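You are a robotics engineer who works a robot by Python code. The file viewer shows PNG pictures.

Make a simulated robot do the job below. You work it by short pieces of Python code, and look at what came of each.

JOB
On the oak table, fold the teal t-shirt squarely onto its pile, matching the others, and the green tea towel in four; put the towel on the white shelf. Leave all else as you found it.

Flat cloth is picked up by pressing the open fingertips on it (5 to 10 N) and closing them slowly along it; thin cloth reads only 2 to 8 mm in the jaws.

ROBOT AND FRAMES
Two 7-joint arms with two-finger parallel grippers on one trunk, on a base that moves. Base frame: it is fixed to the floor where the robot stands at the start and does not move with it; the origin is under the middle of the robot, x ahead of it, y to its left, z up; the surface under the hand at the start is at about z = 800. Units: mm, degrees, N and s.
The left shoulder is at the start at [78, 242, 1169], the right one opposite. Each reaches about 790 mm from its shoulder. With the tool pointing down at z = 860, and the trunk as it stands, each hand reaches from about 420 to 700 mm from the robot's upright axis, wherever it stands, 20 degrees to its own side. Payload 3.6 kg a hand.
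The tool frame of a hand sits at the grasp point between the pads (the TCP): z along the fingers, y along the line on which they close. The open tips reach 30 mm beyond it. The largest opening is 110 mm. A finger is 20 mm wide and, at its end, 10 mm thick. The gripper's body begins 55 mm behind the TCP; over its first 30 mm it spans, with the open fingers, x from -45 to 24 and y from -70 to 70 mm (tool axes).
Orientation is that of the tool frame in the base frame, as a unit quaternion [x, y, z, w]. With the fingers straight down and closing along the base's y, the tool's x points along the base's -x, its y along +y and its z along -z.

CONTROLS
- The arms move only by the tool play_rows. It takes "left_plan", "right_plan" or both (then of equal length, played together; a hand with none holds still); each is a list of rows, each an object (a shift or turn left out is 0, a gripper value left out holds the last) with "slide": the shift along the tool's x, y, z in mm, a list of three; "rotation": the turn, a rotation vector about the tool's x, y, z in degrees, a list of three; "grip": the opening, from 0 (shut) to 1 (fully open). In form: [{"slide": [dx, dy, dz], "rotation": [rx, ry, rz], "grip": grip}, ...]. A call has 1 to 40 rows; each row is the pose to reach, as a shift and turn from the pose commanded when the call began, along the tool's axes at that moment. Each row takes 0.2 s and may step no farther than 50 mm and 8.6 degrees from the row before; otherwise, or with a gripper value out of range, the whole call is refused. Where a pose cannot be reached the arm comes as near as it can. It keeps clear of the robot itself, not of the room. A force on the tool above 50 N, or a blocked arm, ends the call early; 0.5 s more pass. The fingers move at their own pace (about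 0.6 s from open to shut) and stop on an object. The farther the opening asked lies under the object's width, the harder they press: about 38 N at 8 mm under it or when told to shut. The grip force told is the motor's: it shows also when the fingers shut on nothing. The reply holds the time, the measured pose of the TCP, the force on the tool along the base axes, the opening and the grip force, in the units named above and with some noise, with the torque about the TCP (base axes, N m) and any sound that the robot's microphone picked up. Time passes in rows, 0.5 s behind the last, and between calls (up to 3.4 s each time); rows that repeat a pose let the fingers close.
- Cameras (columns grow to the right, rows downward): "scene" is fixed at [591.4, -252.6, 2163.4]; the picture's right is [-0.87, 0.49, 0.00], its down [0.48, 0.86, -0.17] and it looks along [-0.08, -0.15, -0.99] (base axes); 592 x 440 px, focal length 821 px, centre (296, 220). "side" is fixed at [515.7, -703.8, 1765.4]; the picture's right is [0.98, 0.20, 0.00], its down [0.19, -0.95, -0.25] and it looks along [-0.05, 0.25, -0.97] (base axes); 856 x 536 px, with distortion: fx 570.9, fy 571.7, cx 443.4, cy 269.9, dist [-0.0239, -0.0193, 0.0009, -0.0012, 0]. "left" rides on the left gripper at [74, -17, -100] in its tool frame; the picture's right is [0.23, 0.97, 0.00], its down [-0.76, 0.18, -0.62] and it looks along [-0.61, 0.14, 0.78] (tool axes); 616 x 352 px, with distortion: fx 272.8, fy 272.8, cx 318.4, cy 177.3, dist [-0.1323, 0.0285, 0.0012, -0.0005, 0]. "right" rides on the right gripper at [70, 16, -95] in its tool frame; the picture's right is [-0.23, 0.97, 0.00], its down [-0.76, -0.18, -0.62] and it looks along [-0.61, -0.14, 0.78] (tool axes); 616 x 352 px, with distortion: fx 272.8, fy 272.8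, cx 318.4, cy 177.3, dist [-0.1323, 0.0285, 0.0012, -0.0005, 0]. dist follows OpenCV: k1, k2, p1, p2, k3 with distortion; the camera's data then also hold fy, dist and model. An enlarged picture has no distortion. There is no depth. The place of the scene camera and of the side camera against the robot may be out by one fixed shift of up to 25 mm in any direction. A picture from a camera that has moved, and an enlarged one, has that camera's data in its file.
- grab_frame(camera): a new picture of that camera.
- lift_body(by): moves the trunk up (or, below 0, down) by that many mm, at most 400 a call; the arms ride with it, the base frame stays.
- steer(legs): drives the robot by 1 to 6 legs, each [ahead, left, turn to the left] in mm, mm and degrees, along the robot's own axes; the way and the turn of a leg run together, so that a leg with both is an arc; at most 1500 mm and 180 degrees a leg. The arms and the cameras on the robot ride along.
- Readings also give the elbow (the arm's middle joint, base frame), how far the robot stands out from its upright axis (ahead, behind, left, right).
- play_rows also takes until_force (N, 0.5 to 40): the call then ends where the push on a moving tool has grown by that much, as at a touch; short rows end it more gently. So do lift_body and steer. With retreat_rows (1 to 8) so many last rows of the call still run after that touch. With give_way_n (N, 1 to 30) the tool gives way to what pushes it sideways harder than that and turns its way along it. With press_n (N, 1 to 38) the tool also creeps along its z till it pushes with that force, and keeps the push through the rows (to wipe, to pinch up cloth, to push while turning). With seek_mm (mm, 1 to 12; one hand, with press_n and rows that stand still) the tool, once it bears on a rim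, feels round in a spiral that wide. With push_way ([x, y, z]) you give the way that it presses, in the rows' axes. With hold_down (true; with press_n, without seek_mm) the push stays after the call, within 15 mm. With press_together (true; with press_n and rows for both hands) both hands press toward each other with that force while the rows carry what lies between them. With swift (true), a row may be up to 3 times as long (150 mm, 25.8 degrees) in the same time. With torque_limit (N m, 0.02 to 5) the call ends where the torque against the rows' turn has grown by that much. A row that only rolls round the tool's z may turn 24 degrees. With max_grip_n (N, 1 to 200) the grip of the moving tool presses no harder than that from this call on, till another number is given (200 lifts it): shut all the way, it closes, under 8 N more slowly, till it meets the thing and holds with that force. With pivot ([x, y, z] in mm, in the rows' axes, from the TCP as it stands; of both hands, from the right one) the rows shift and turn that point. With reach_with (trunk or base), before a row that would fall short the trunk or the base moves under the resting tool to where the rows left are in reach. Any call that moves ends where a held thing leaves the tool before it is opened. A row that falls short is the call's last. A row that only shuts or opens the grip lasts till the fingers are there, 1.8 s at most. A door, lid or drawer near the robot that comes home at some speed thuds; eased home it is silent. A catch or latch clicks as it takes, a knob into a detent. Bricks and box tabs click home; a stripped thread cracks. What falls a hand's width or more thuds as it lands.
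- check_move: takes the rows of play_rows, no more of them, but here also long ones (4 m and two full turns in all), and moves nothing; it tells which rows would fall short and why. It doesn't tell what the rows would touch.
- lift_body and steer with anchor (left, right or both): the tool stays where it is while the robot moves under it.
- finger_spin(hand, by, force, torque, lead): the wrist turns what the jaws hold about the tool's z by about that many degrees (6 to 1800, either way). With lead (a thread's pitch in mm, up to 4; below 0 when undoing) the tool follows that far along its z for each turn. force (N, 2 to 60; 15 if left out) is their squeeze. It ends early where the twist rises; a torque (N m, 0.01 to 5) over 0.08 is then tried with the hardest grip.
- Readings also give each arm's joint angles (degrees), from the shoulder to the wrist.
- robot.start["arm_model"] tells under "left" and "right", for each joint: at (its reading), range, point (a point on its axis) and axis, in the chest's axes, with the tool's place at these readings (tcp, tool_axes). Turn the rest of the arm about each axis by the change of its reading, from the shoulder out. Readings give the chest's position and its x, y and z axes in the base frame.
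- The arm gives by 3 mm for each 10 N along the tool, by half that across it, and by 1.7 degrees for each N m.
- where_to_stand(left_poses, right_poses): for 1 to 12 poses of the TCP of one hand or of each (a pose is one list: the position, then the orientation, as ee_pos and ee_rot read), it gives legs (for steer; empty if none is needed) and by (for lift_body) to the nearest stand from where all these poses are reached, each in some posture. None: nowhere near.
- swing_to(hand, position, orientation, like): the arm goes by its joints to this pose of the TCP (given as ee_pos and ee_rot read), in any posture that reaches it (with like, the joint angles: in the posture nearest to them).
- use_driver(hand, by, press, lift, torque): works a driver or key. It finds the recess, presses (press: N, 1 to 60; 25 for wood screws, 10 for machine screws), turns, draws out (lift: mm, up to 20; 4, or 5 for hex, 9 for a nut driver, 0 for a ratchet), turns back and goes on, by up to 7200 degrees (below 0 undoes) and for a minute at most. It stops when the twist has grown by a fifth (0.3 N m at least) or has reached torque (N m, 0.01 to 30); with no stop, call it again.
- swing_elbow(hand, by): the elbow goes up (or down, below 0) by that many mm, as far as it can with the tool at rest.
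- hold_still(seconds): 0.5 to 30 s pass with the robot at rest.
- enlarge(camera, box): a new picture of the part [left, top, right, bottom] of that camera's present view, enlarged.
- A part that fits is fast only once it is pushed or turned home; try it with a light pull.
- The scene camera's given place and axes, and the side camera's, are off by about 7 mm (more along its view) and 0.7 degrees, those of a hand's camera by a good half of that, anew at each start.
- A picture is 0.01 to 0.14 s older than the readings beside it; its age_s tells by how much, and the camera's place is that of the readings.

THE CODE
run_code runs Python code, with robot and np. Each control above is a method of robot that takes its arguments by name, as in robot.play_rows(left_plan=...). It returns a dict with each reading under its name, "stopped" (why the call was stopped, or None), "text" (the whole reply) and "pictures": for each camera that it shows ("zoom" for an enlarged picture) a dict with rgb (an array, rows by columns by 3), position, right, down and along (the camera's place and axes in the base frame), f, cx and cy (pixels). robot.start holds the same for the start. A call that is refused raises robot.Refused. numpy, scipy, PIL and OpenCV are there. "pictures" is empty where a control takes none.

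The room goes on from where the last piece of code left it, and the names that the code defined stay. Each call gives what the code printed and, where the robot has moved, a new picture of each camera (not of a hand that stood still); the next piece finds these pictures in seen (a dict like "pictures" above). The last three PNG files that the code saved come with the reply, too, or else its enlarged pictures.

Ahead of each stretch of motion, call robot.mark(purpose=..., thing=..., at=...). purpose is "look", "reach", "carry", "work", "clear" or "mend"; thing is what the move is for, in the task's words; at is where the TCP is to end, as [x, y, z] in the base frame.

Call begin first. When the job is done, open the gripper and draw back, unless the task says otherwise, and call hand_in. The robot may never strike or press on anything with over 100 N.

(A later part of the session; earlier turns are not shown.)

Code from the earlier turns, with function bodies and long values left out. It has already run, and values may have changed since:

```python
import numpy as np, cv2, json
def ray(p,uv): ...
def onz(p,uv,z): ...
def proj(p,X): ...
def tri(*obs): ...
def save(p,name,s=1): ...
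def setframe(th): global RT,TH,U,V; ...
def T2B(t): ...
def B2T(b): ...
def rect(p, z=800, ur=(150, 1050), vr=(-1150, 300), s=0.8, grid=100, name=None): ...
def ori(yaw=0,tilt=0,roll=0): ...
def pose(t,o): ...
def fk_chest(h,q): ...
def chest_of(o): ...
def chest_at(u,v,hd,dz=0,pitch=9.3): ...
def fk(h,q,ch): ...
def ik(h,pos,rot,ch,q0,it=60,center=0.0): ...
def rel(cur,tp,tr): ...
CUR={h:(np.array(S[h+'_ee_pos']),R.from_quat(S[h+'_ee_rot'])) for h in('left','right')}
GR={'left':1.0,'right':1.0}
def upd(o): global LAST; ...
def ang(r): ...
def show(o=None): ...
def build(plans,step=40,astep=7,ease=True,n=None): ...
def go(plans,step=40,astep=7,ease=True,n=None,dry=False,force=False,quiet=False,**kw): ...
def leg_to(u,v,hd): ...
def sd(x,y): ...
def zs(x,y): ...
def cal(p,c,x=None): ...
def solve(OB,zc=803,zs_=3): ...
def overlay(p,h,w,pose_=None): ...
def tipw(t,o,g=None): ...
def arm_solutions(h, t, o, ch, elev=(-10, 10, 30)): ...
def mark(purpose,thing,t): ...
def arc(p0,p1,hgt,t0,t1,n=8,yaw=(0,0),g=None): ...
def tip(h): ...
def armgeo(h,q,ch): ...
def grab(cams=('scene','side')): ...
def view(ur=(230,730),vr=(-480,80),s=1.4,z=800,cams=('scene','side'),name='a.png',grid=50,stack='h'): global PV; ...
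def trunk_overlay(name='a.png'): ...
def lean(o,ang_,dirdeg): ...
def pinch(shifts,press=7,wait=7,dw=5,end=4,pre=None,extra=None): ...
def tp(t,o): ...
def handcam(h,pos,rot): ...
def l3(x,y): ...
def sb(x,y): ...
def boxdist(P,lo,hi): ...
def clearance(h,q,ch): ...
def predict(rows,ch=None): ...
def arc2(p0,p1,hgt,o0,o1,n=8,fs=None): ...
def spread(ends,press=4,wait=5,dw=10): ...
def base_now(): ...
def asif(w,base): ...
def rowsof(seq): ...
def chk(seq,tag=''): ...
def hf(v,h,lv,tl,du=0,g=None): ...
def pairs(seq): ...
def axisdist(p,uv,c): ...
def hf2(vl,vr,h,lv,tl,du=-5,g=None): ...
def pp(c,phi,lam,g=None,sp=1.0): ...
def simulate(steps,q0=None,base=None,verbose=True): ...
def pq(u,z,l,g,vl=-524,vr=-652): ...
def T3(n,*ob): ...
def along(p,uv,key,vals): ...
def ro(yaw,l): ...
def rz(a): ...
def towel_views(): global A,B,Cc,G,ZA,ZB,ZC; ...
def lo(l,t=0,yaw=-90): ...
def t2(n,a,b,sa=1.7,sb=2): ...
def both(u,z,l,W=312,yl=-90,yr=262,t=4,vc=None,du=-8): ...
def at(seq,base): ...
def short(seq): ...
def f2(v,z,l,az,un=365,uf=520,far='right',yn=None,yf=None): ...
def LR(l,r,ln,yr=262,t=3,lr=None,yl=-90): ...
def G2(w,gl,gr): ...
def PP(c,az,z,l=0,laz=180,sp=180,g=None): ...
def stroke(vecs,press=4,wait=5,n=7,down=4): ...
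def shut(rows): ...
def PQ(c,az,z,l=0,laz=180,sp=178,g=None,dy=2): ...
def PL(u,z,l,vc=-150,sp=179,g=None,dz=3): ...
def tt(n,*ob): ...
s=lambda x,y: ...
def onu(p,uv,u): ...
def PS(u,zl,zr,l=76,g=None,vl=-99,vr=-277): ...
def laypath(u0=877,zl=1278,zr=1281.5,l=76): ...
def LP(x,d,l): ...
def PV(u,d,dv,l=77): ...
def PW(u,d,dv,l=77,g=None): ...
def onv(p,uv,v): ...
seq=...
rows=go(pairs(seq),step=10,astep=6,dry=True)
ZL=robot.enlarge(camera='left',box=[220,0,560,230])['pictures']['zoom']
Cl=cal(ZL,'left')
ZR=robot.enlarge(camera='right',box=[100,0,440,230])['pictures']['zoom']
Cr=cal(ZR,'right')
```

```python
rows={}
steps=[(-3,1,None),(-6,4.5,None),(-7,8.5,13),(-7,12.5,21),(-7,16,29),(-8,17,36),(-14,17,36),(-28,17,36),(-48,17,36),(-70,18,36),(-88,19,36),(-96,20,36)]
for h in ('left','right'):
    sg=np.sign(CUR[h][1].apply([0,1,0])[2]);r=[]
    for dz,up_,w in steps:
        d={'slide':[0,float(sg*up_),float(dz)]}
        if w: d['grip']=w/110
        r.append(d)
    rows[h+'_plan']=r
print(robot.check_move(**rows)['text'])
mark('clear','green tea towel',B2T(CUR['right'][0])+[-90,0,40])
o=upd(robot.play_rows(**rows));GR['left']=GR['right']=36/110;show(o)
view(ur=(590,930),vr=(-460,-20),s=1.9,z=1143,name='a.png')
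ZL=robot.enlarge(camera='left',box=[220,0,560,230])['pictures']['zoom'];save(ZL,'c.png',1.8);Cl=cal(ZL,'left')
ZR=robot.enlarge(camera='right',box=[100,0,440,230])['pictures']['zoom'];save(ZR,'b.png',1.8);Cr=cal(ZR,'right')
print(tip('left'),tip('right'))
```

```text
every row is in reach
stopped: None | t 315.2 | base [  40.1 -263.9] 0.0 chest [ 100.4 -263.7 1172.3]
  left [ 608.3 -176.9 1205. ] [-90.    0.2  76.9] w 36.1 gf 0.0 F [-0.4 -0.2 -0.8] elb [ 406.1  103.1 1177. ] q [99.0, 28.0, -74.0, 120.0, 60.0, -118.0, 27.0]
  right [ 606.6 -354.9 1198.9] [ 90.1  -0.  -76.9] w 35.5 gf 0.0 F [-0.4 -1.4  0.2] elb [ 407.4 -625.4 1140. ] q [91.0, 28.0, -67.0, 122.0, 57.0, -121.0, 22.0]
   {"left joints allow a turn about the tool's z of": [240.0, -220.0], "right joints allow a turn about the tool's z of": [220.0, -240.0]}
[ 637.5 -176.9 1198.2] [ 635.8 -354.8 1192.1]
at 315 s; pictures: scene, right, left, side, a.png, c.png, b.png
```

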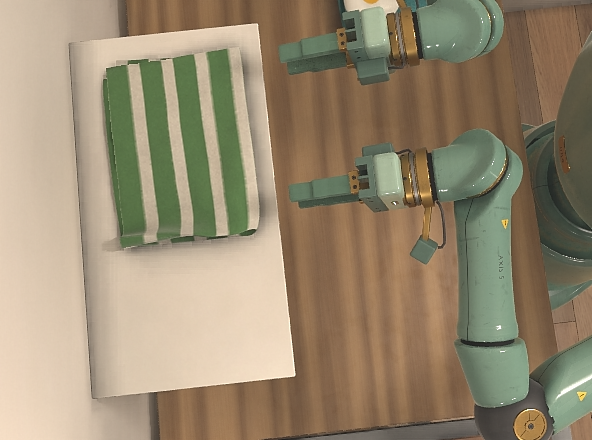

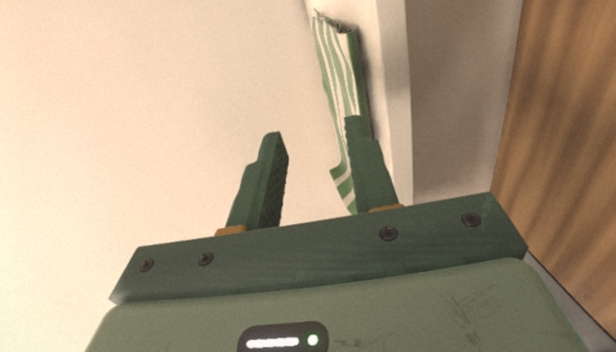

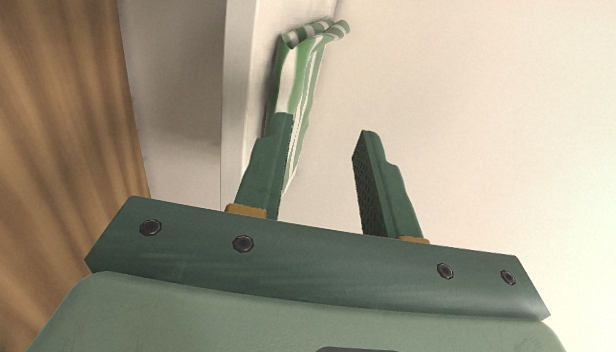

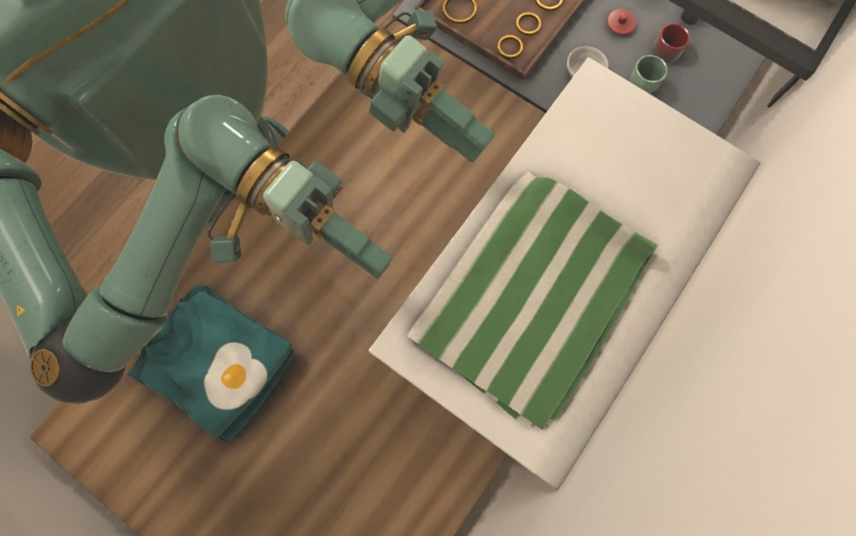

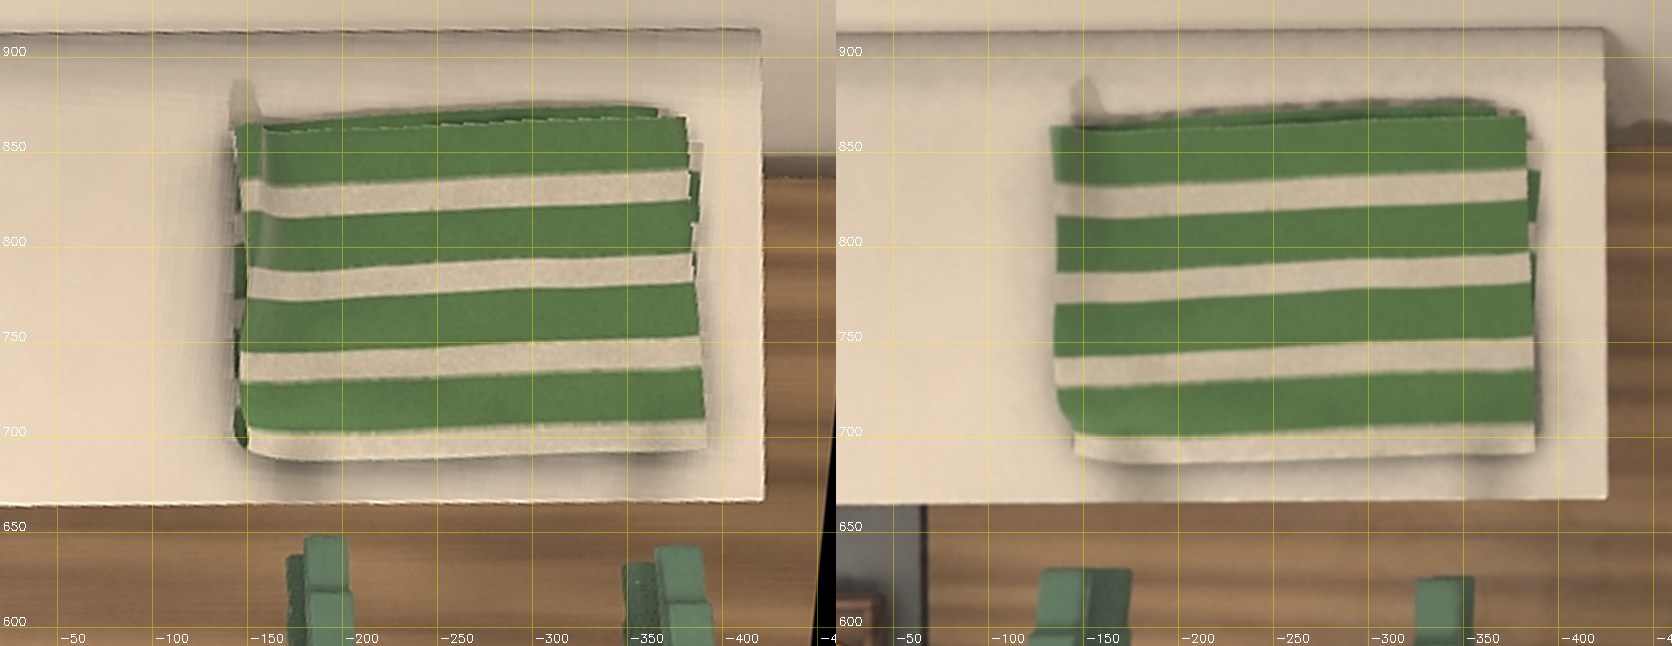

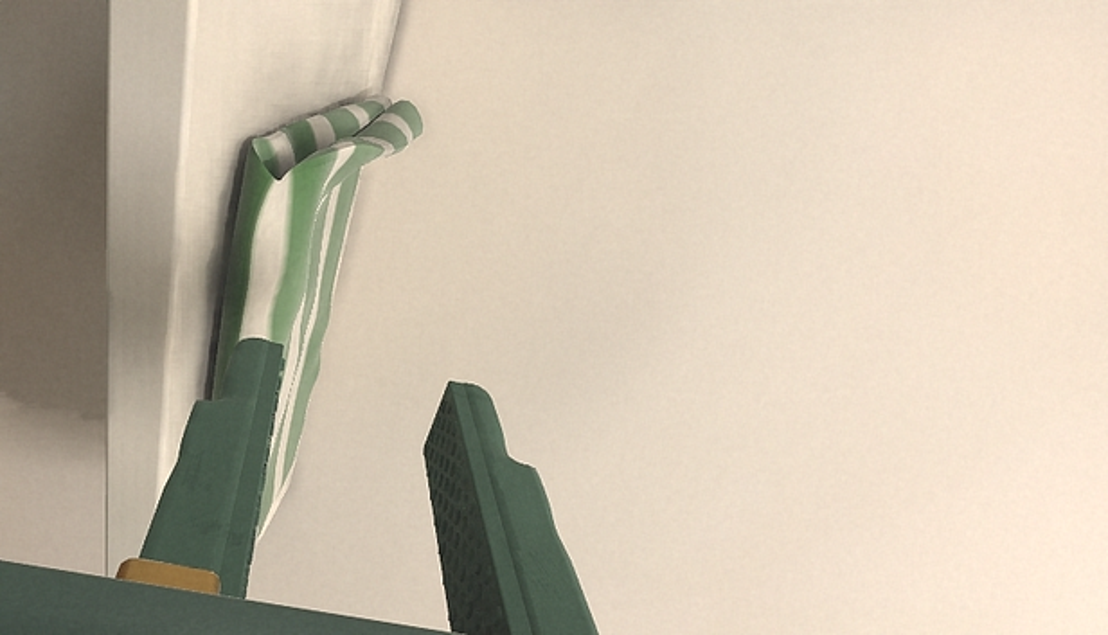

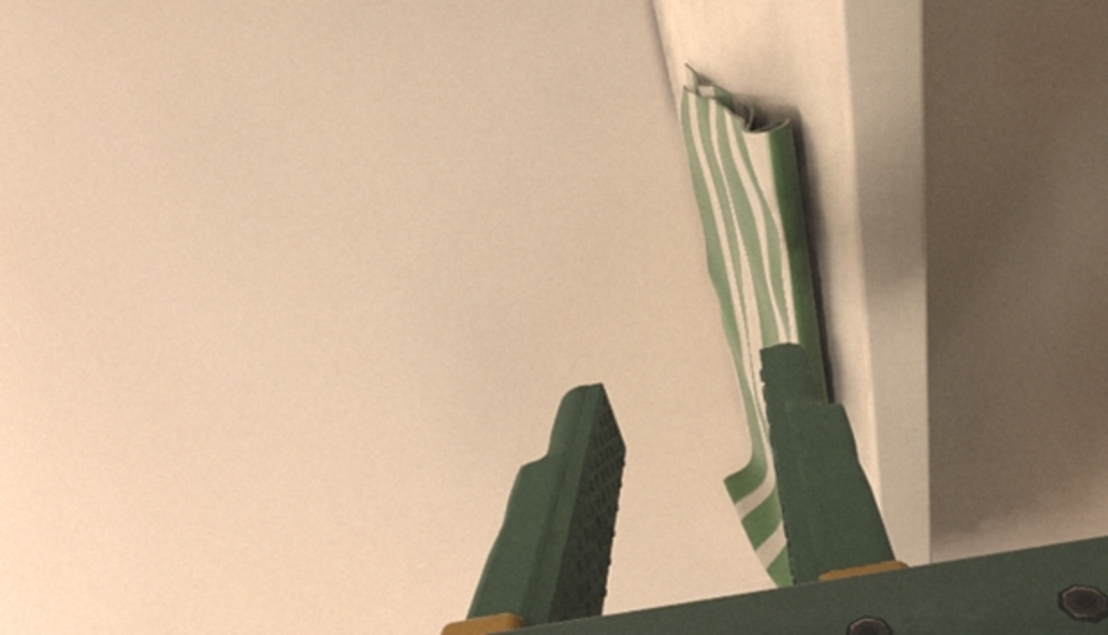

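```python
ZA=robot.enlarge(camera='side',box=[390,150,690,450])['pictures']['zoom'];A=cal(ZA,'side');save(ZA,'a.png',1.7)
ZB=robot.enlarge(camera='scene',box=[80,30,280,270])['pictures']['zoom'];B=cal(ZB,'scene');save(ZB,'b.png',2)
ZL=robot.enlarge(camera='left',box=[265,0,375,70])['pictures']['zoom'];Cl=cal(ZL,'left');save(ZL,'c.png',1.8)
```

```text
at 315 s; pictures: a.png, b.png, c.png
```

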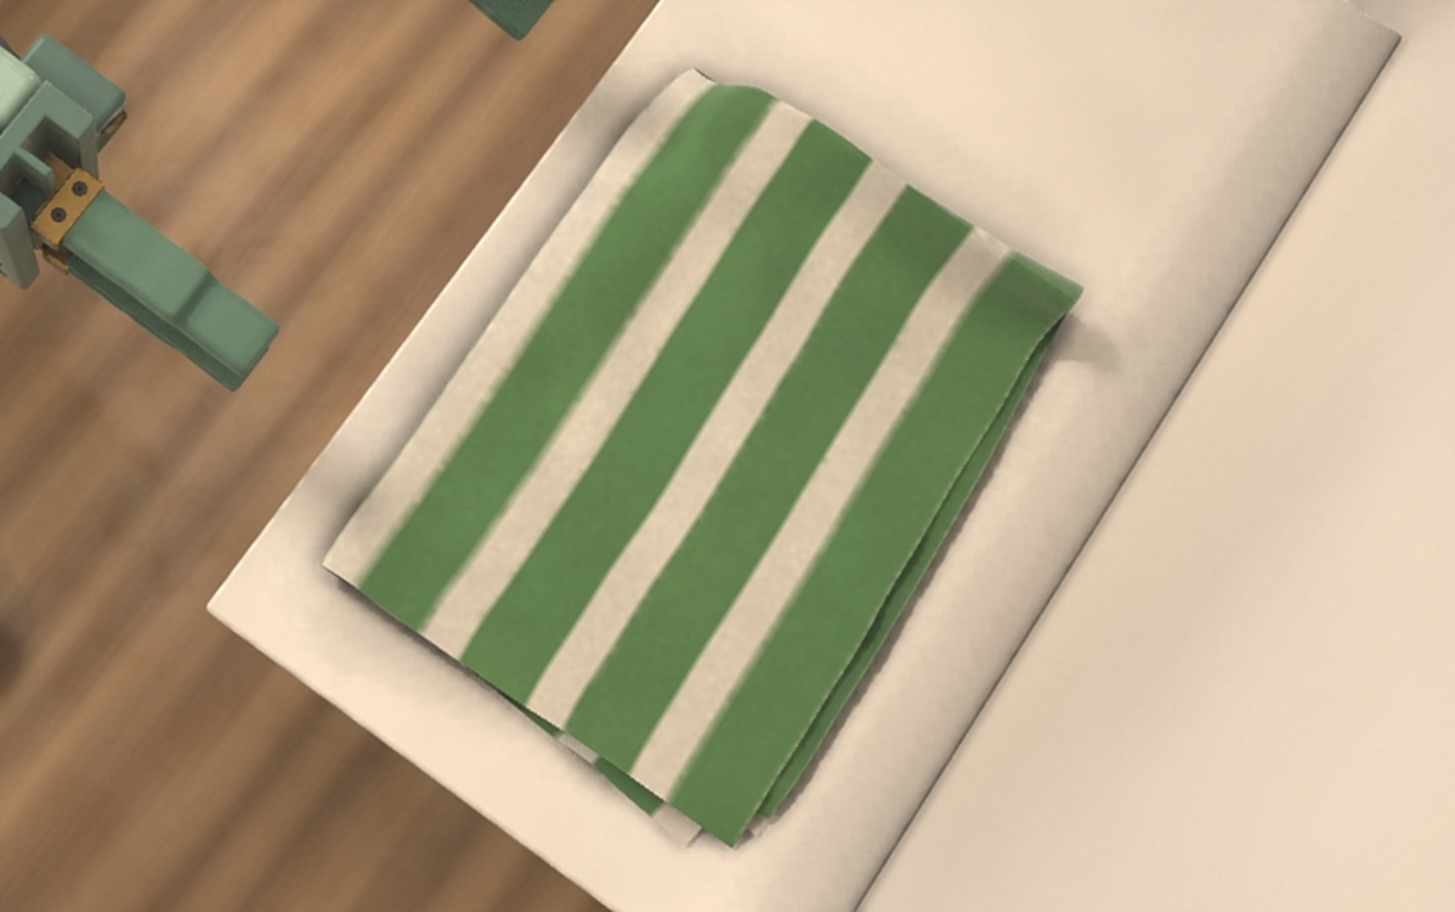

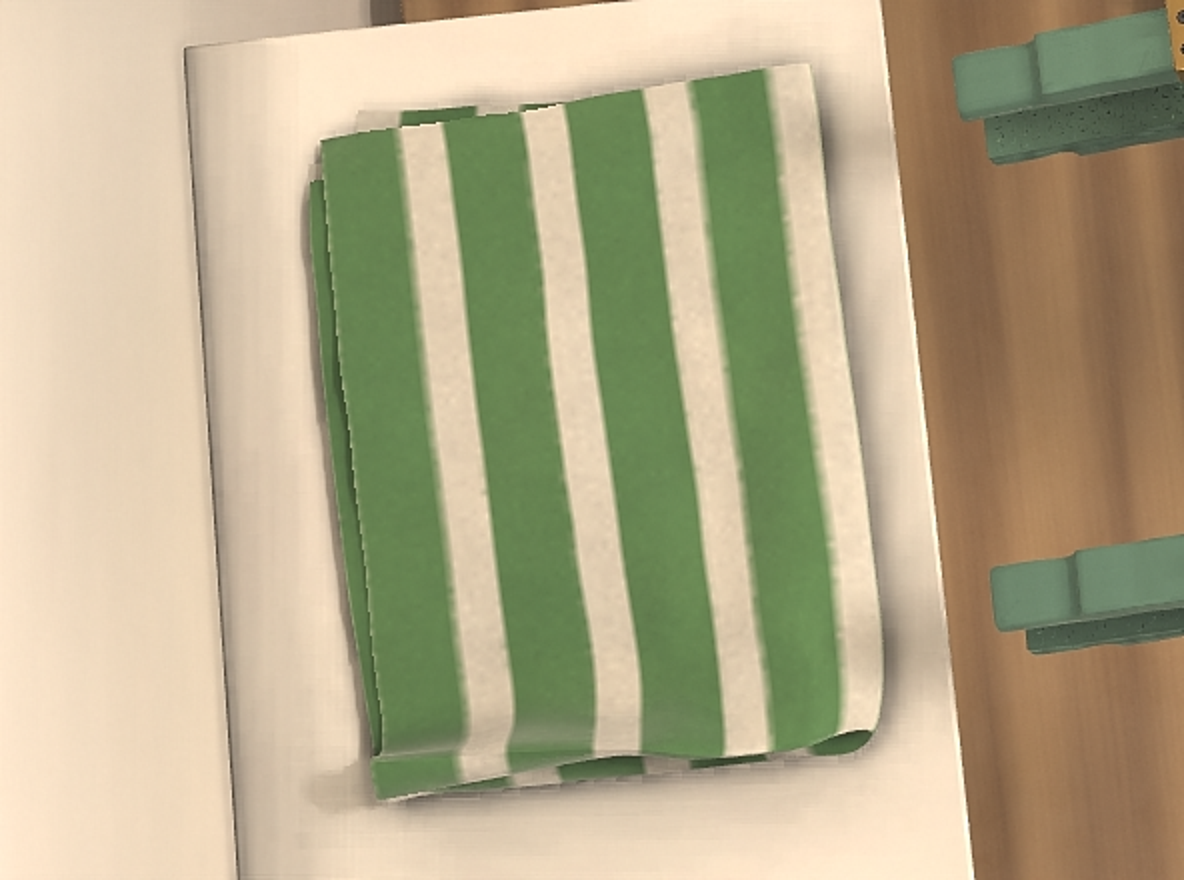

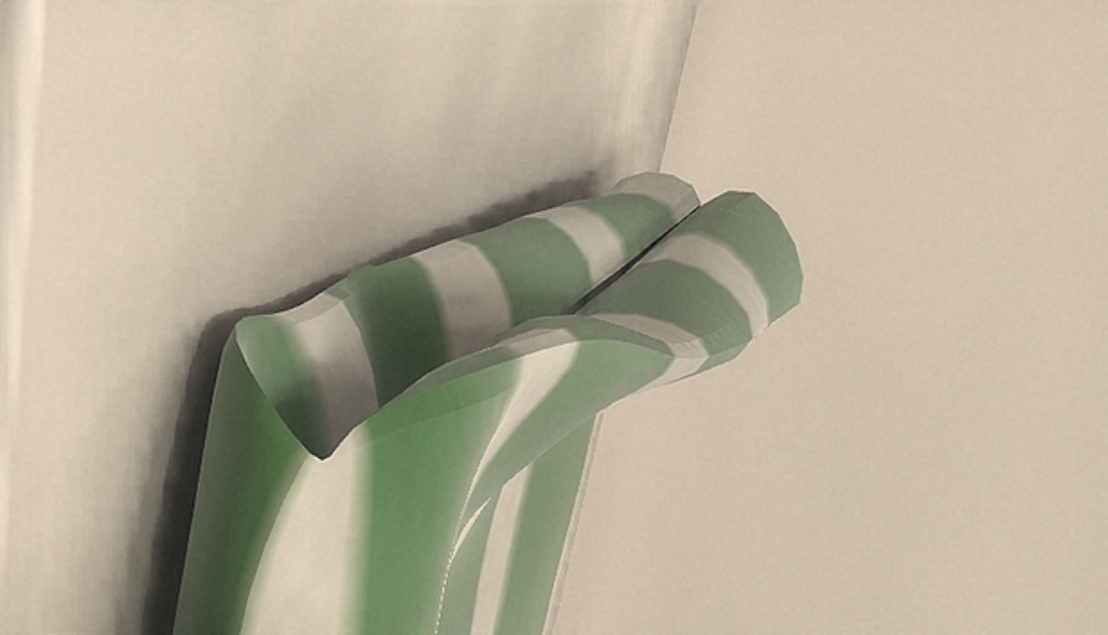

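```python
tt('far left top',(Cl,s(800,280)),(A,(1081/1.7,293/1.7)),(B,(375/2,785/2)))
t2('near left',(696,69),(868,731));t2('near right',(324,565),(808,65));t2('far right top',(734,848),(322,141));t2('far right bottom',(686,848),(360,110));t2('2nd',(772,817),(311,181));t2('3rd',(757,838),(312,165))
t2('w3 left',(795,108),(748,752));t2('w2 left',(890,172),(618,755));t2('w1 left',(992,238),(484,778))
t2('shelf corner',(1,1),(1,1)) if False else None
Z=robot.enlarge(camera='side',box=[100,260,330,460])['pictures']['zoom'];save(Z,'a.png',1.4)
G=grab(('side',));s0=robot.start['pictures']['side']['rgb']
save(np.hstack([s0,G['side']['rgb']]),'b.png')
```

```text
far left top [ 858.9 -147.7 1174.7] [3.6, 2.1, 5.0]
near left [ 695.  -147.9 1150.5] [0.3, 0.3]
near right [ 694.1 -388.1 1147.6] [0.4, 0.4]
far right top [ 870.1 -382.  1136.6] [1.2, 1.2]
far right bottom [ 856.1 -392.1 1136.7] [1.4, 1.4]
2nd [ 874.2 -365.7 1141.5] [1.4, 1.4]
3rd [ 874.9 -374.2 1134.7] [1.4, 1.4]
w3 left [ 735.7 -143.4 1159.9] [0.4, 0.4]
w2 left [ 778.9 -146.1 1164.4] [0.4, 0.4]
w1 left [ 824.2 -143.7 1160.1] [0.1, 0.1]
at 315 s; pictures: a.png, b.png
```

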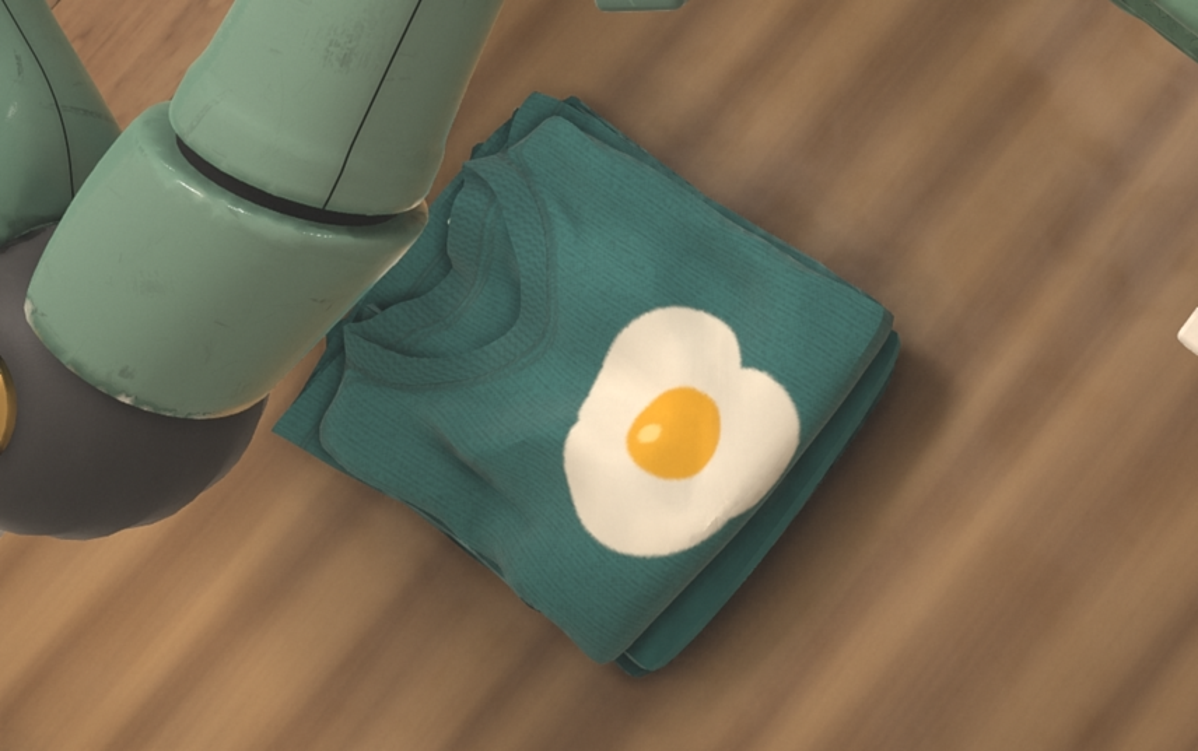

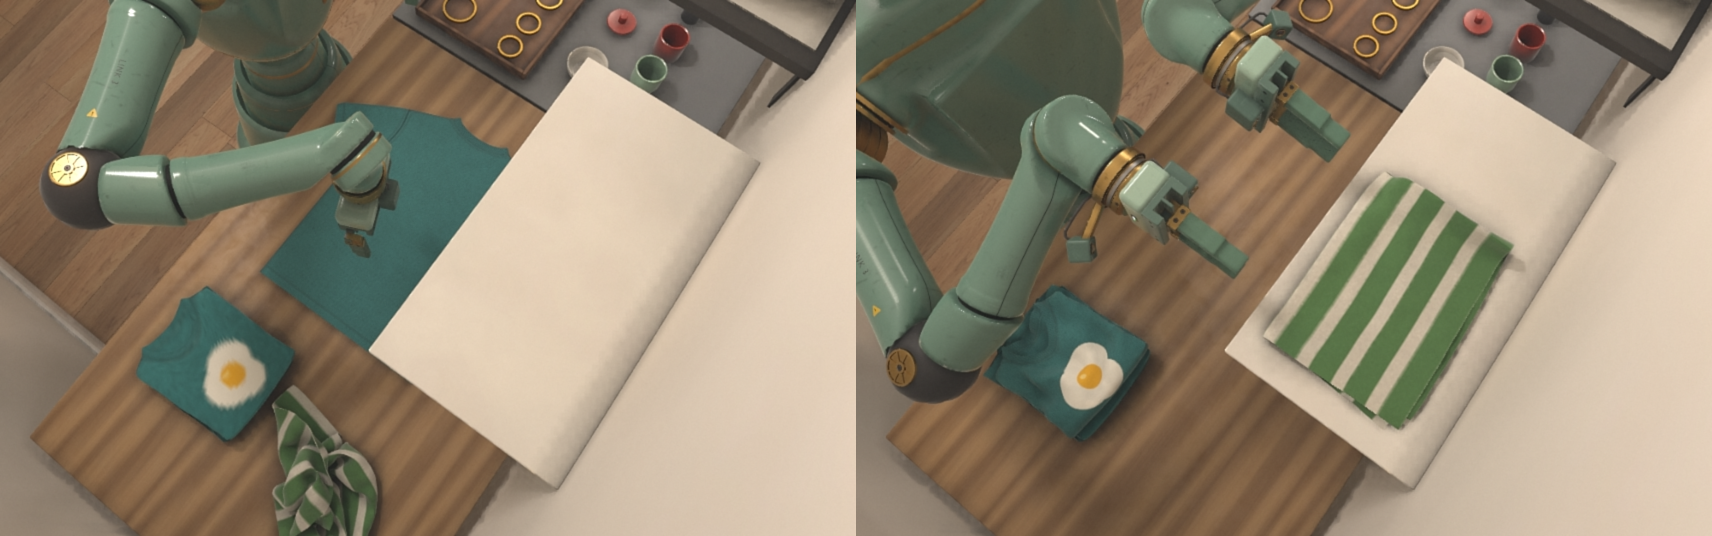

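```python
seq=[(tipw((535,-140,1215),lean(ori(-90),58,180),1.0),tipw((535,-390,1215),lean(ori(90),58,180),1.0))]
rows=go(pairs(seq),step=30,astep=6,dry=True);predict(rows)
mark('clear','green tea towel',seq[-1][1][0])
o=go(pairs(seq),step=30,astep=6)
```

```text
check: 5 rows; every row is in reach
left min clearance (mm,row) {'shelf': (129, 1), 'table': (318, 1), 'wall': (345, 1)} end elbow [ 379.1  135.2 1247.1] q [114.0, 35.0, -68.0, 131.0, 111.0, -137.0, 45.0] err 0.3
right min clearance (mm,row) {'shelf': (130, 1), 'table': (287, 1), 'wall': (155, 5)} end elbow [ 390.3 -654.7 1221.8] q [107.0, 33.0, -61.0, 131.0, 115.0, -147.0, 50.0] err 0.5
stopped: None | t 316.8 | base [  40.1 -264. ] 0.0 chest [ 100.  -263.7 1173.2]
  left [ 508.9 -141.  1231.1] [-89.7  -0.4  58. ] w 110.0 gf 0.0 F [-0.3  0.2 -0.4] elb [ 376.7  134.9 1254.9] q [115.0, 35.0, -70.0, 131.0, 110.0, -136.0, 46.0]
  right [ 509.6 -390.5 1230.5] [ 89.9   0.1 -58.2] w 110.0 gf 0.2 F [-0.1 -1.3  0.7] elb [ 381.5 -663.3 1238.9] q [111.0, 35.0, -66.0, 131.0, 112.0, -140.0, 46.0]
   {"left joints allow a turn about the tool's z of": [230.0, -130.0], "right joints allow a turn about the tool's z of": [130.0, -230.0]}
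at 317 s; pictures: scene, right, left, side
```

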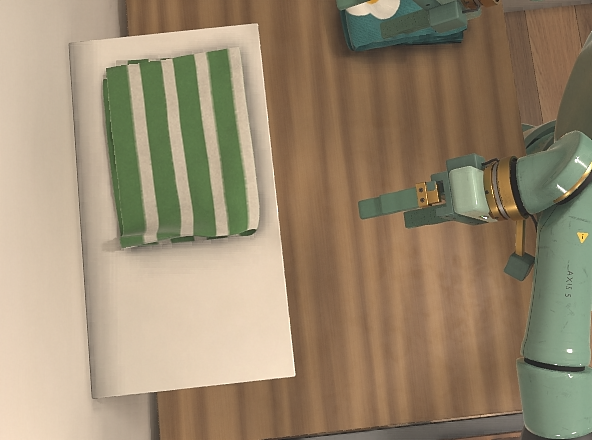

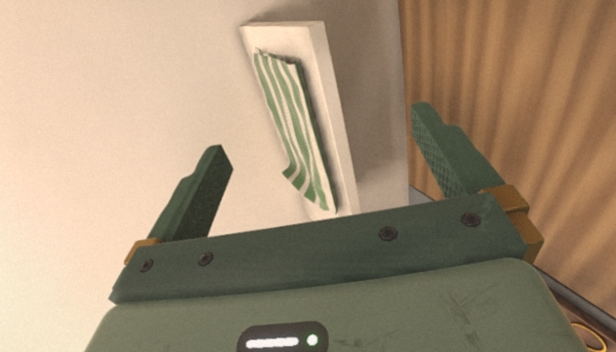

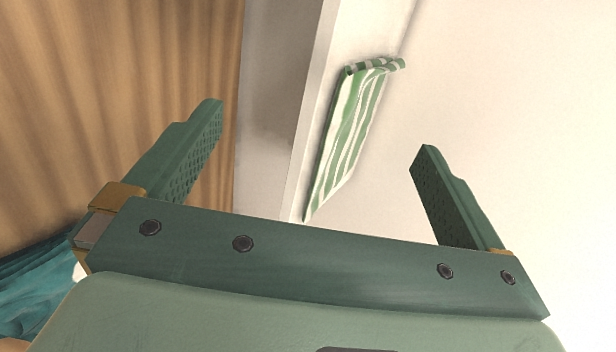

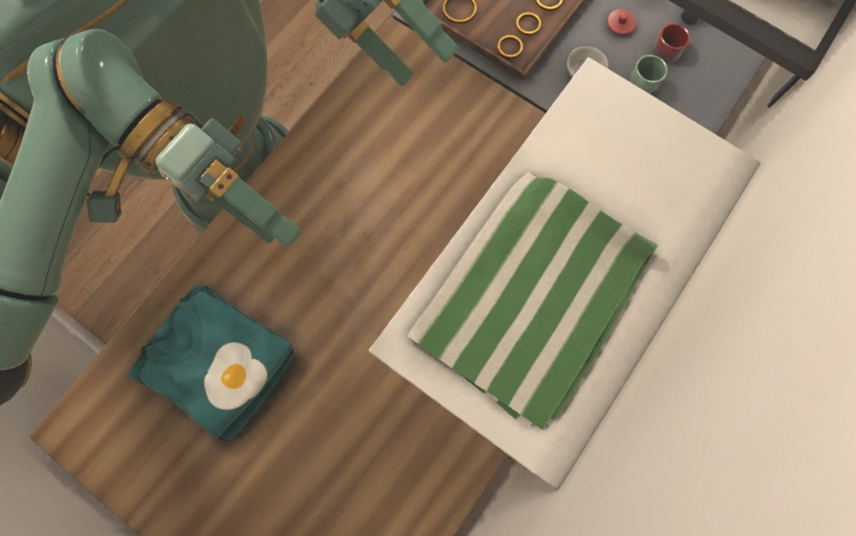

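Request:
hand_in()

```text
Handed in.
```

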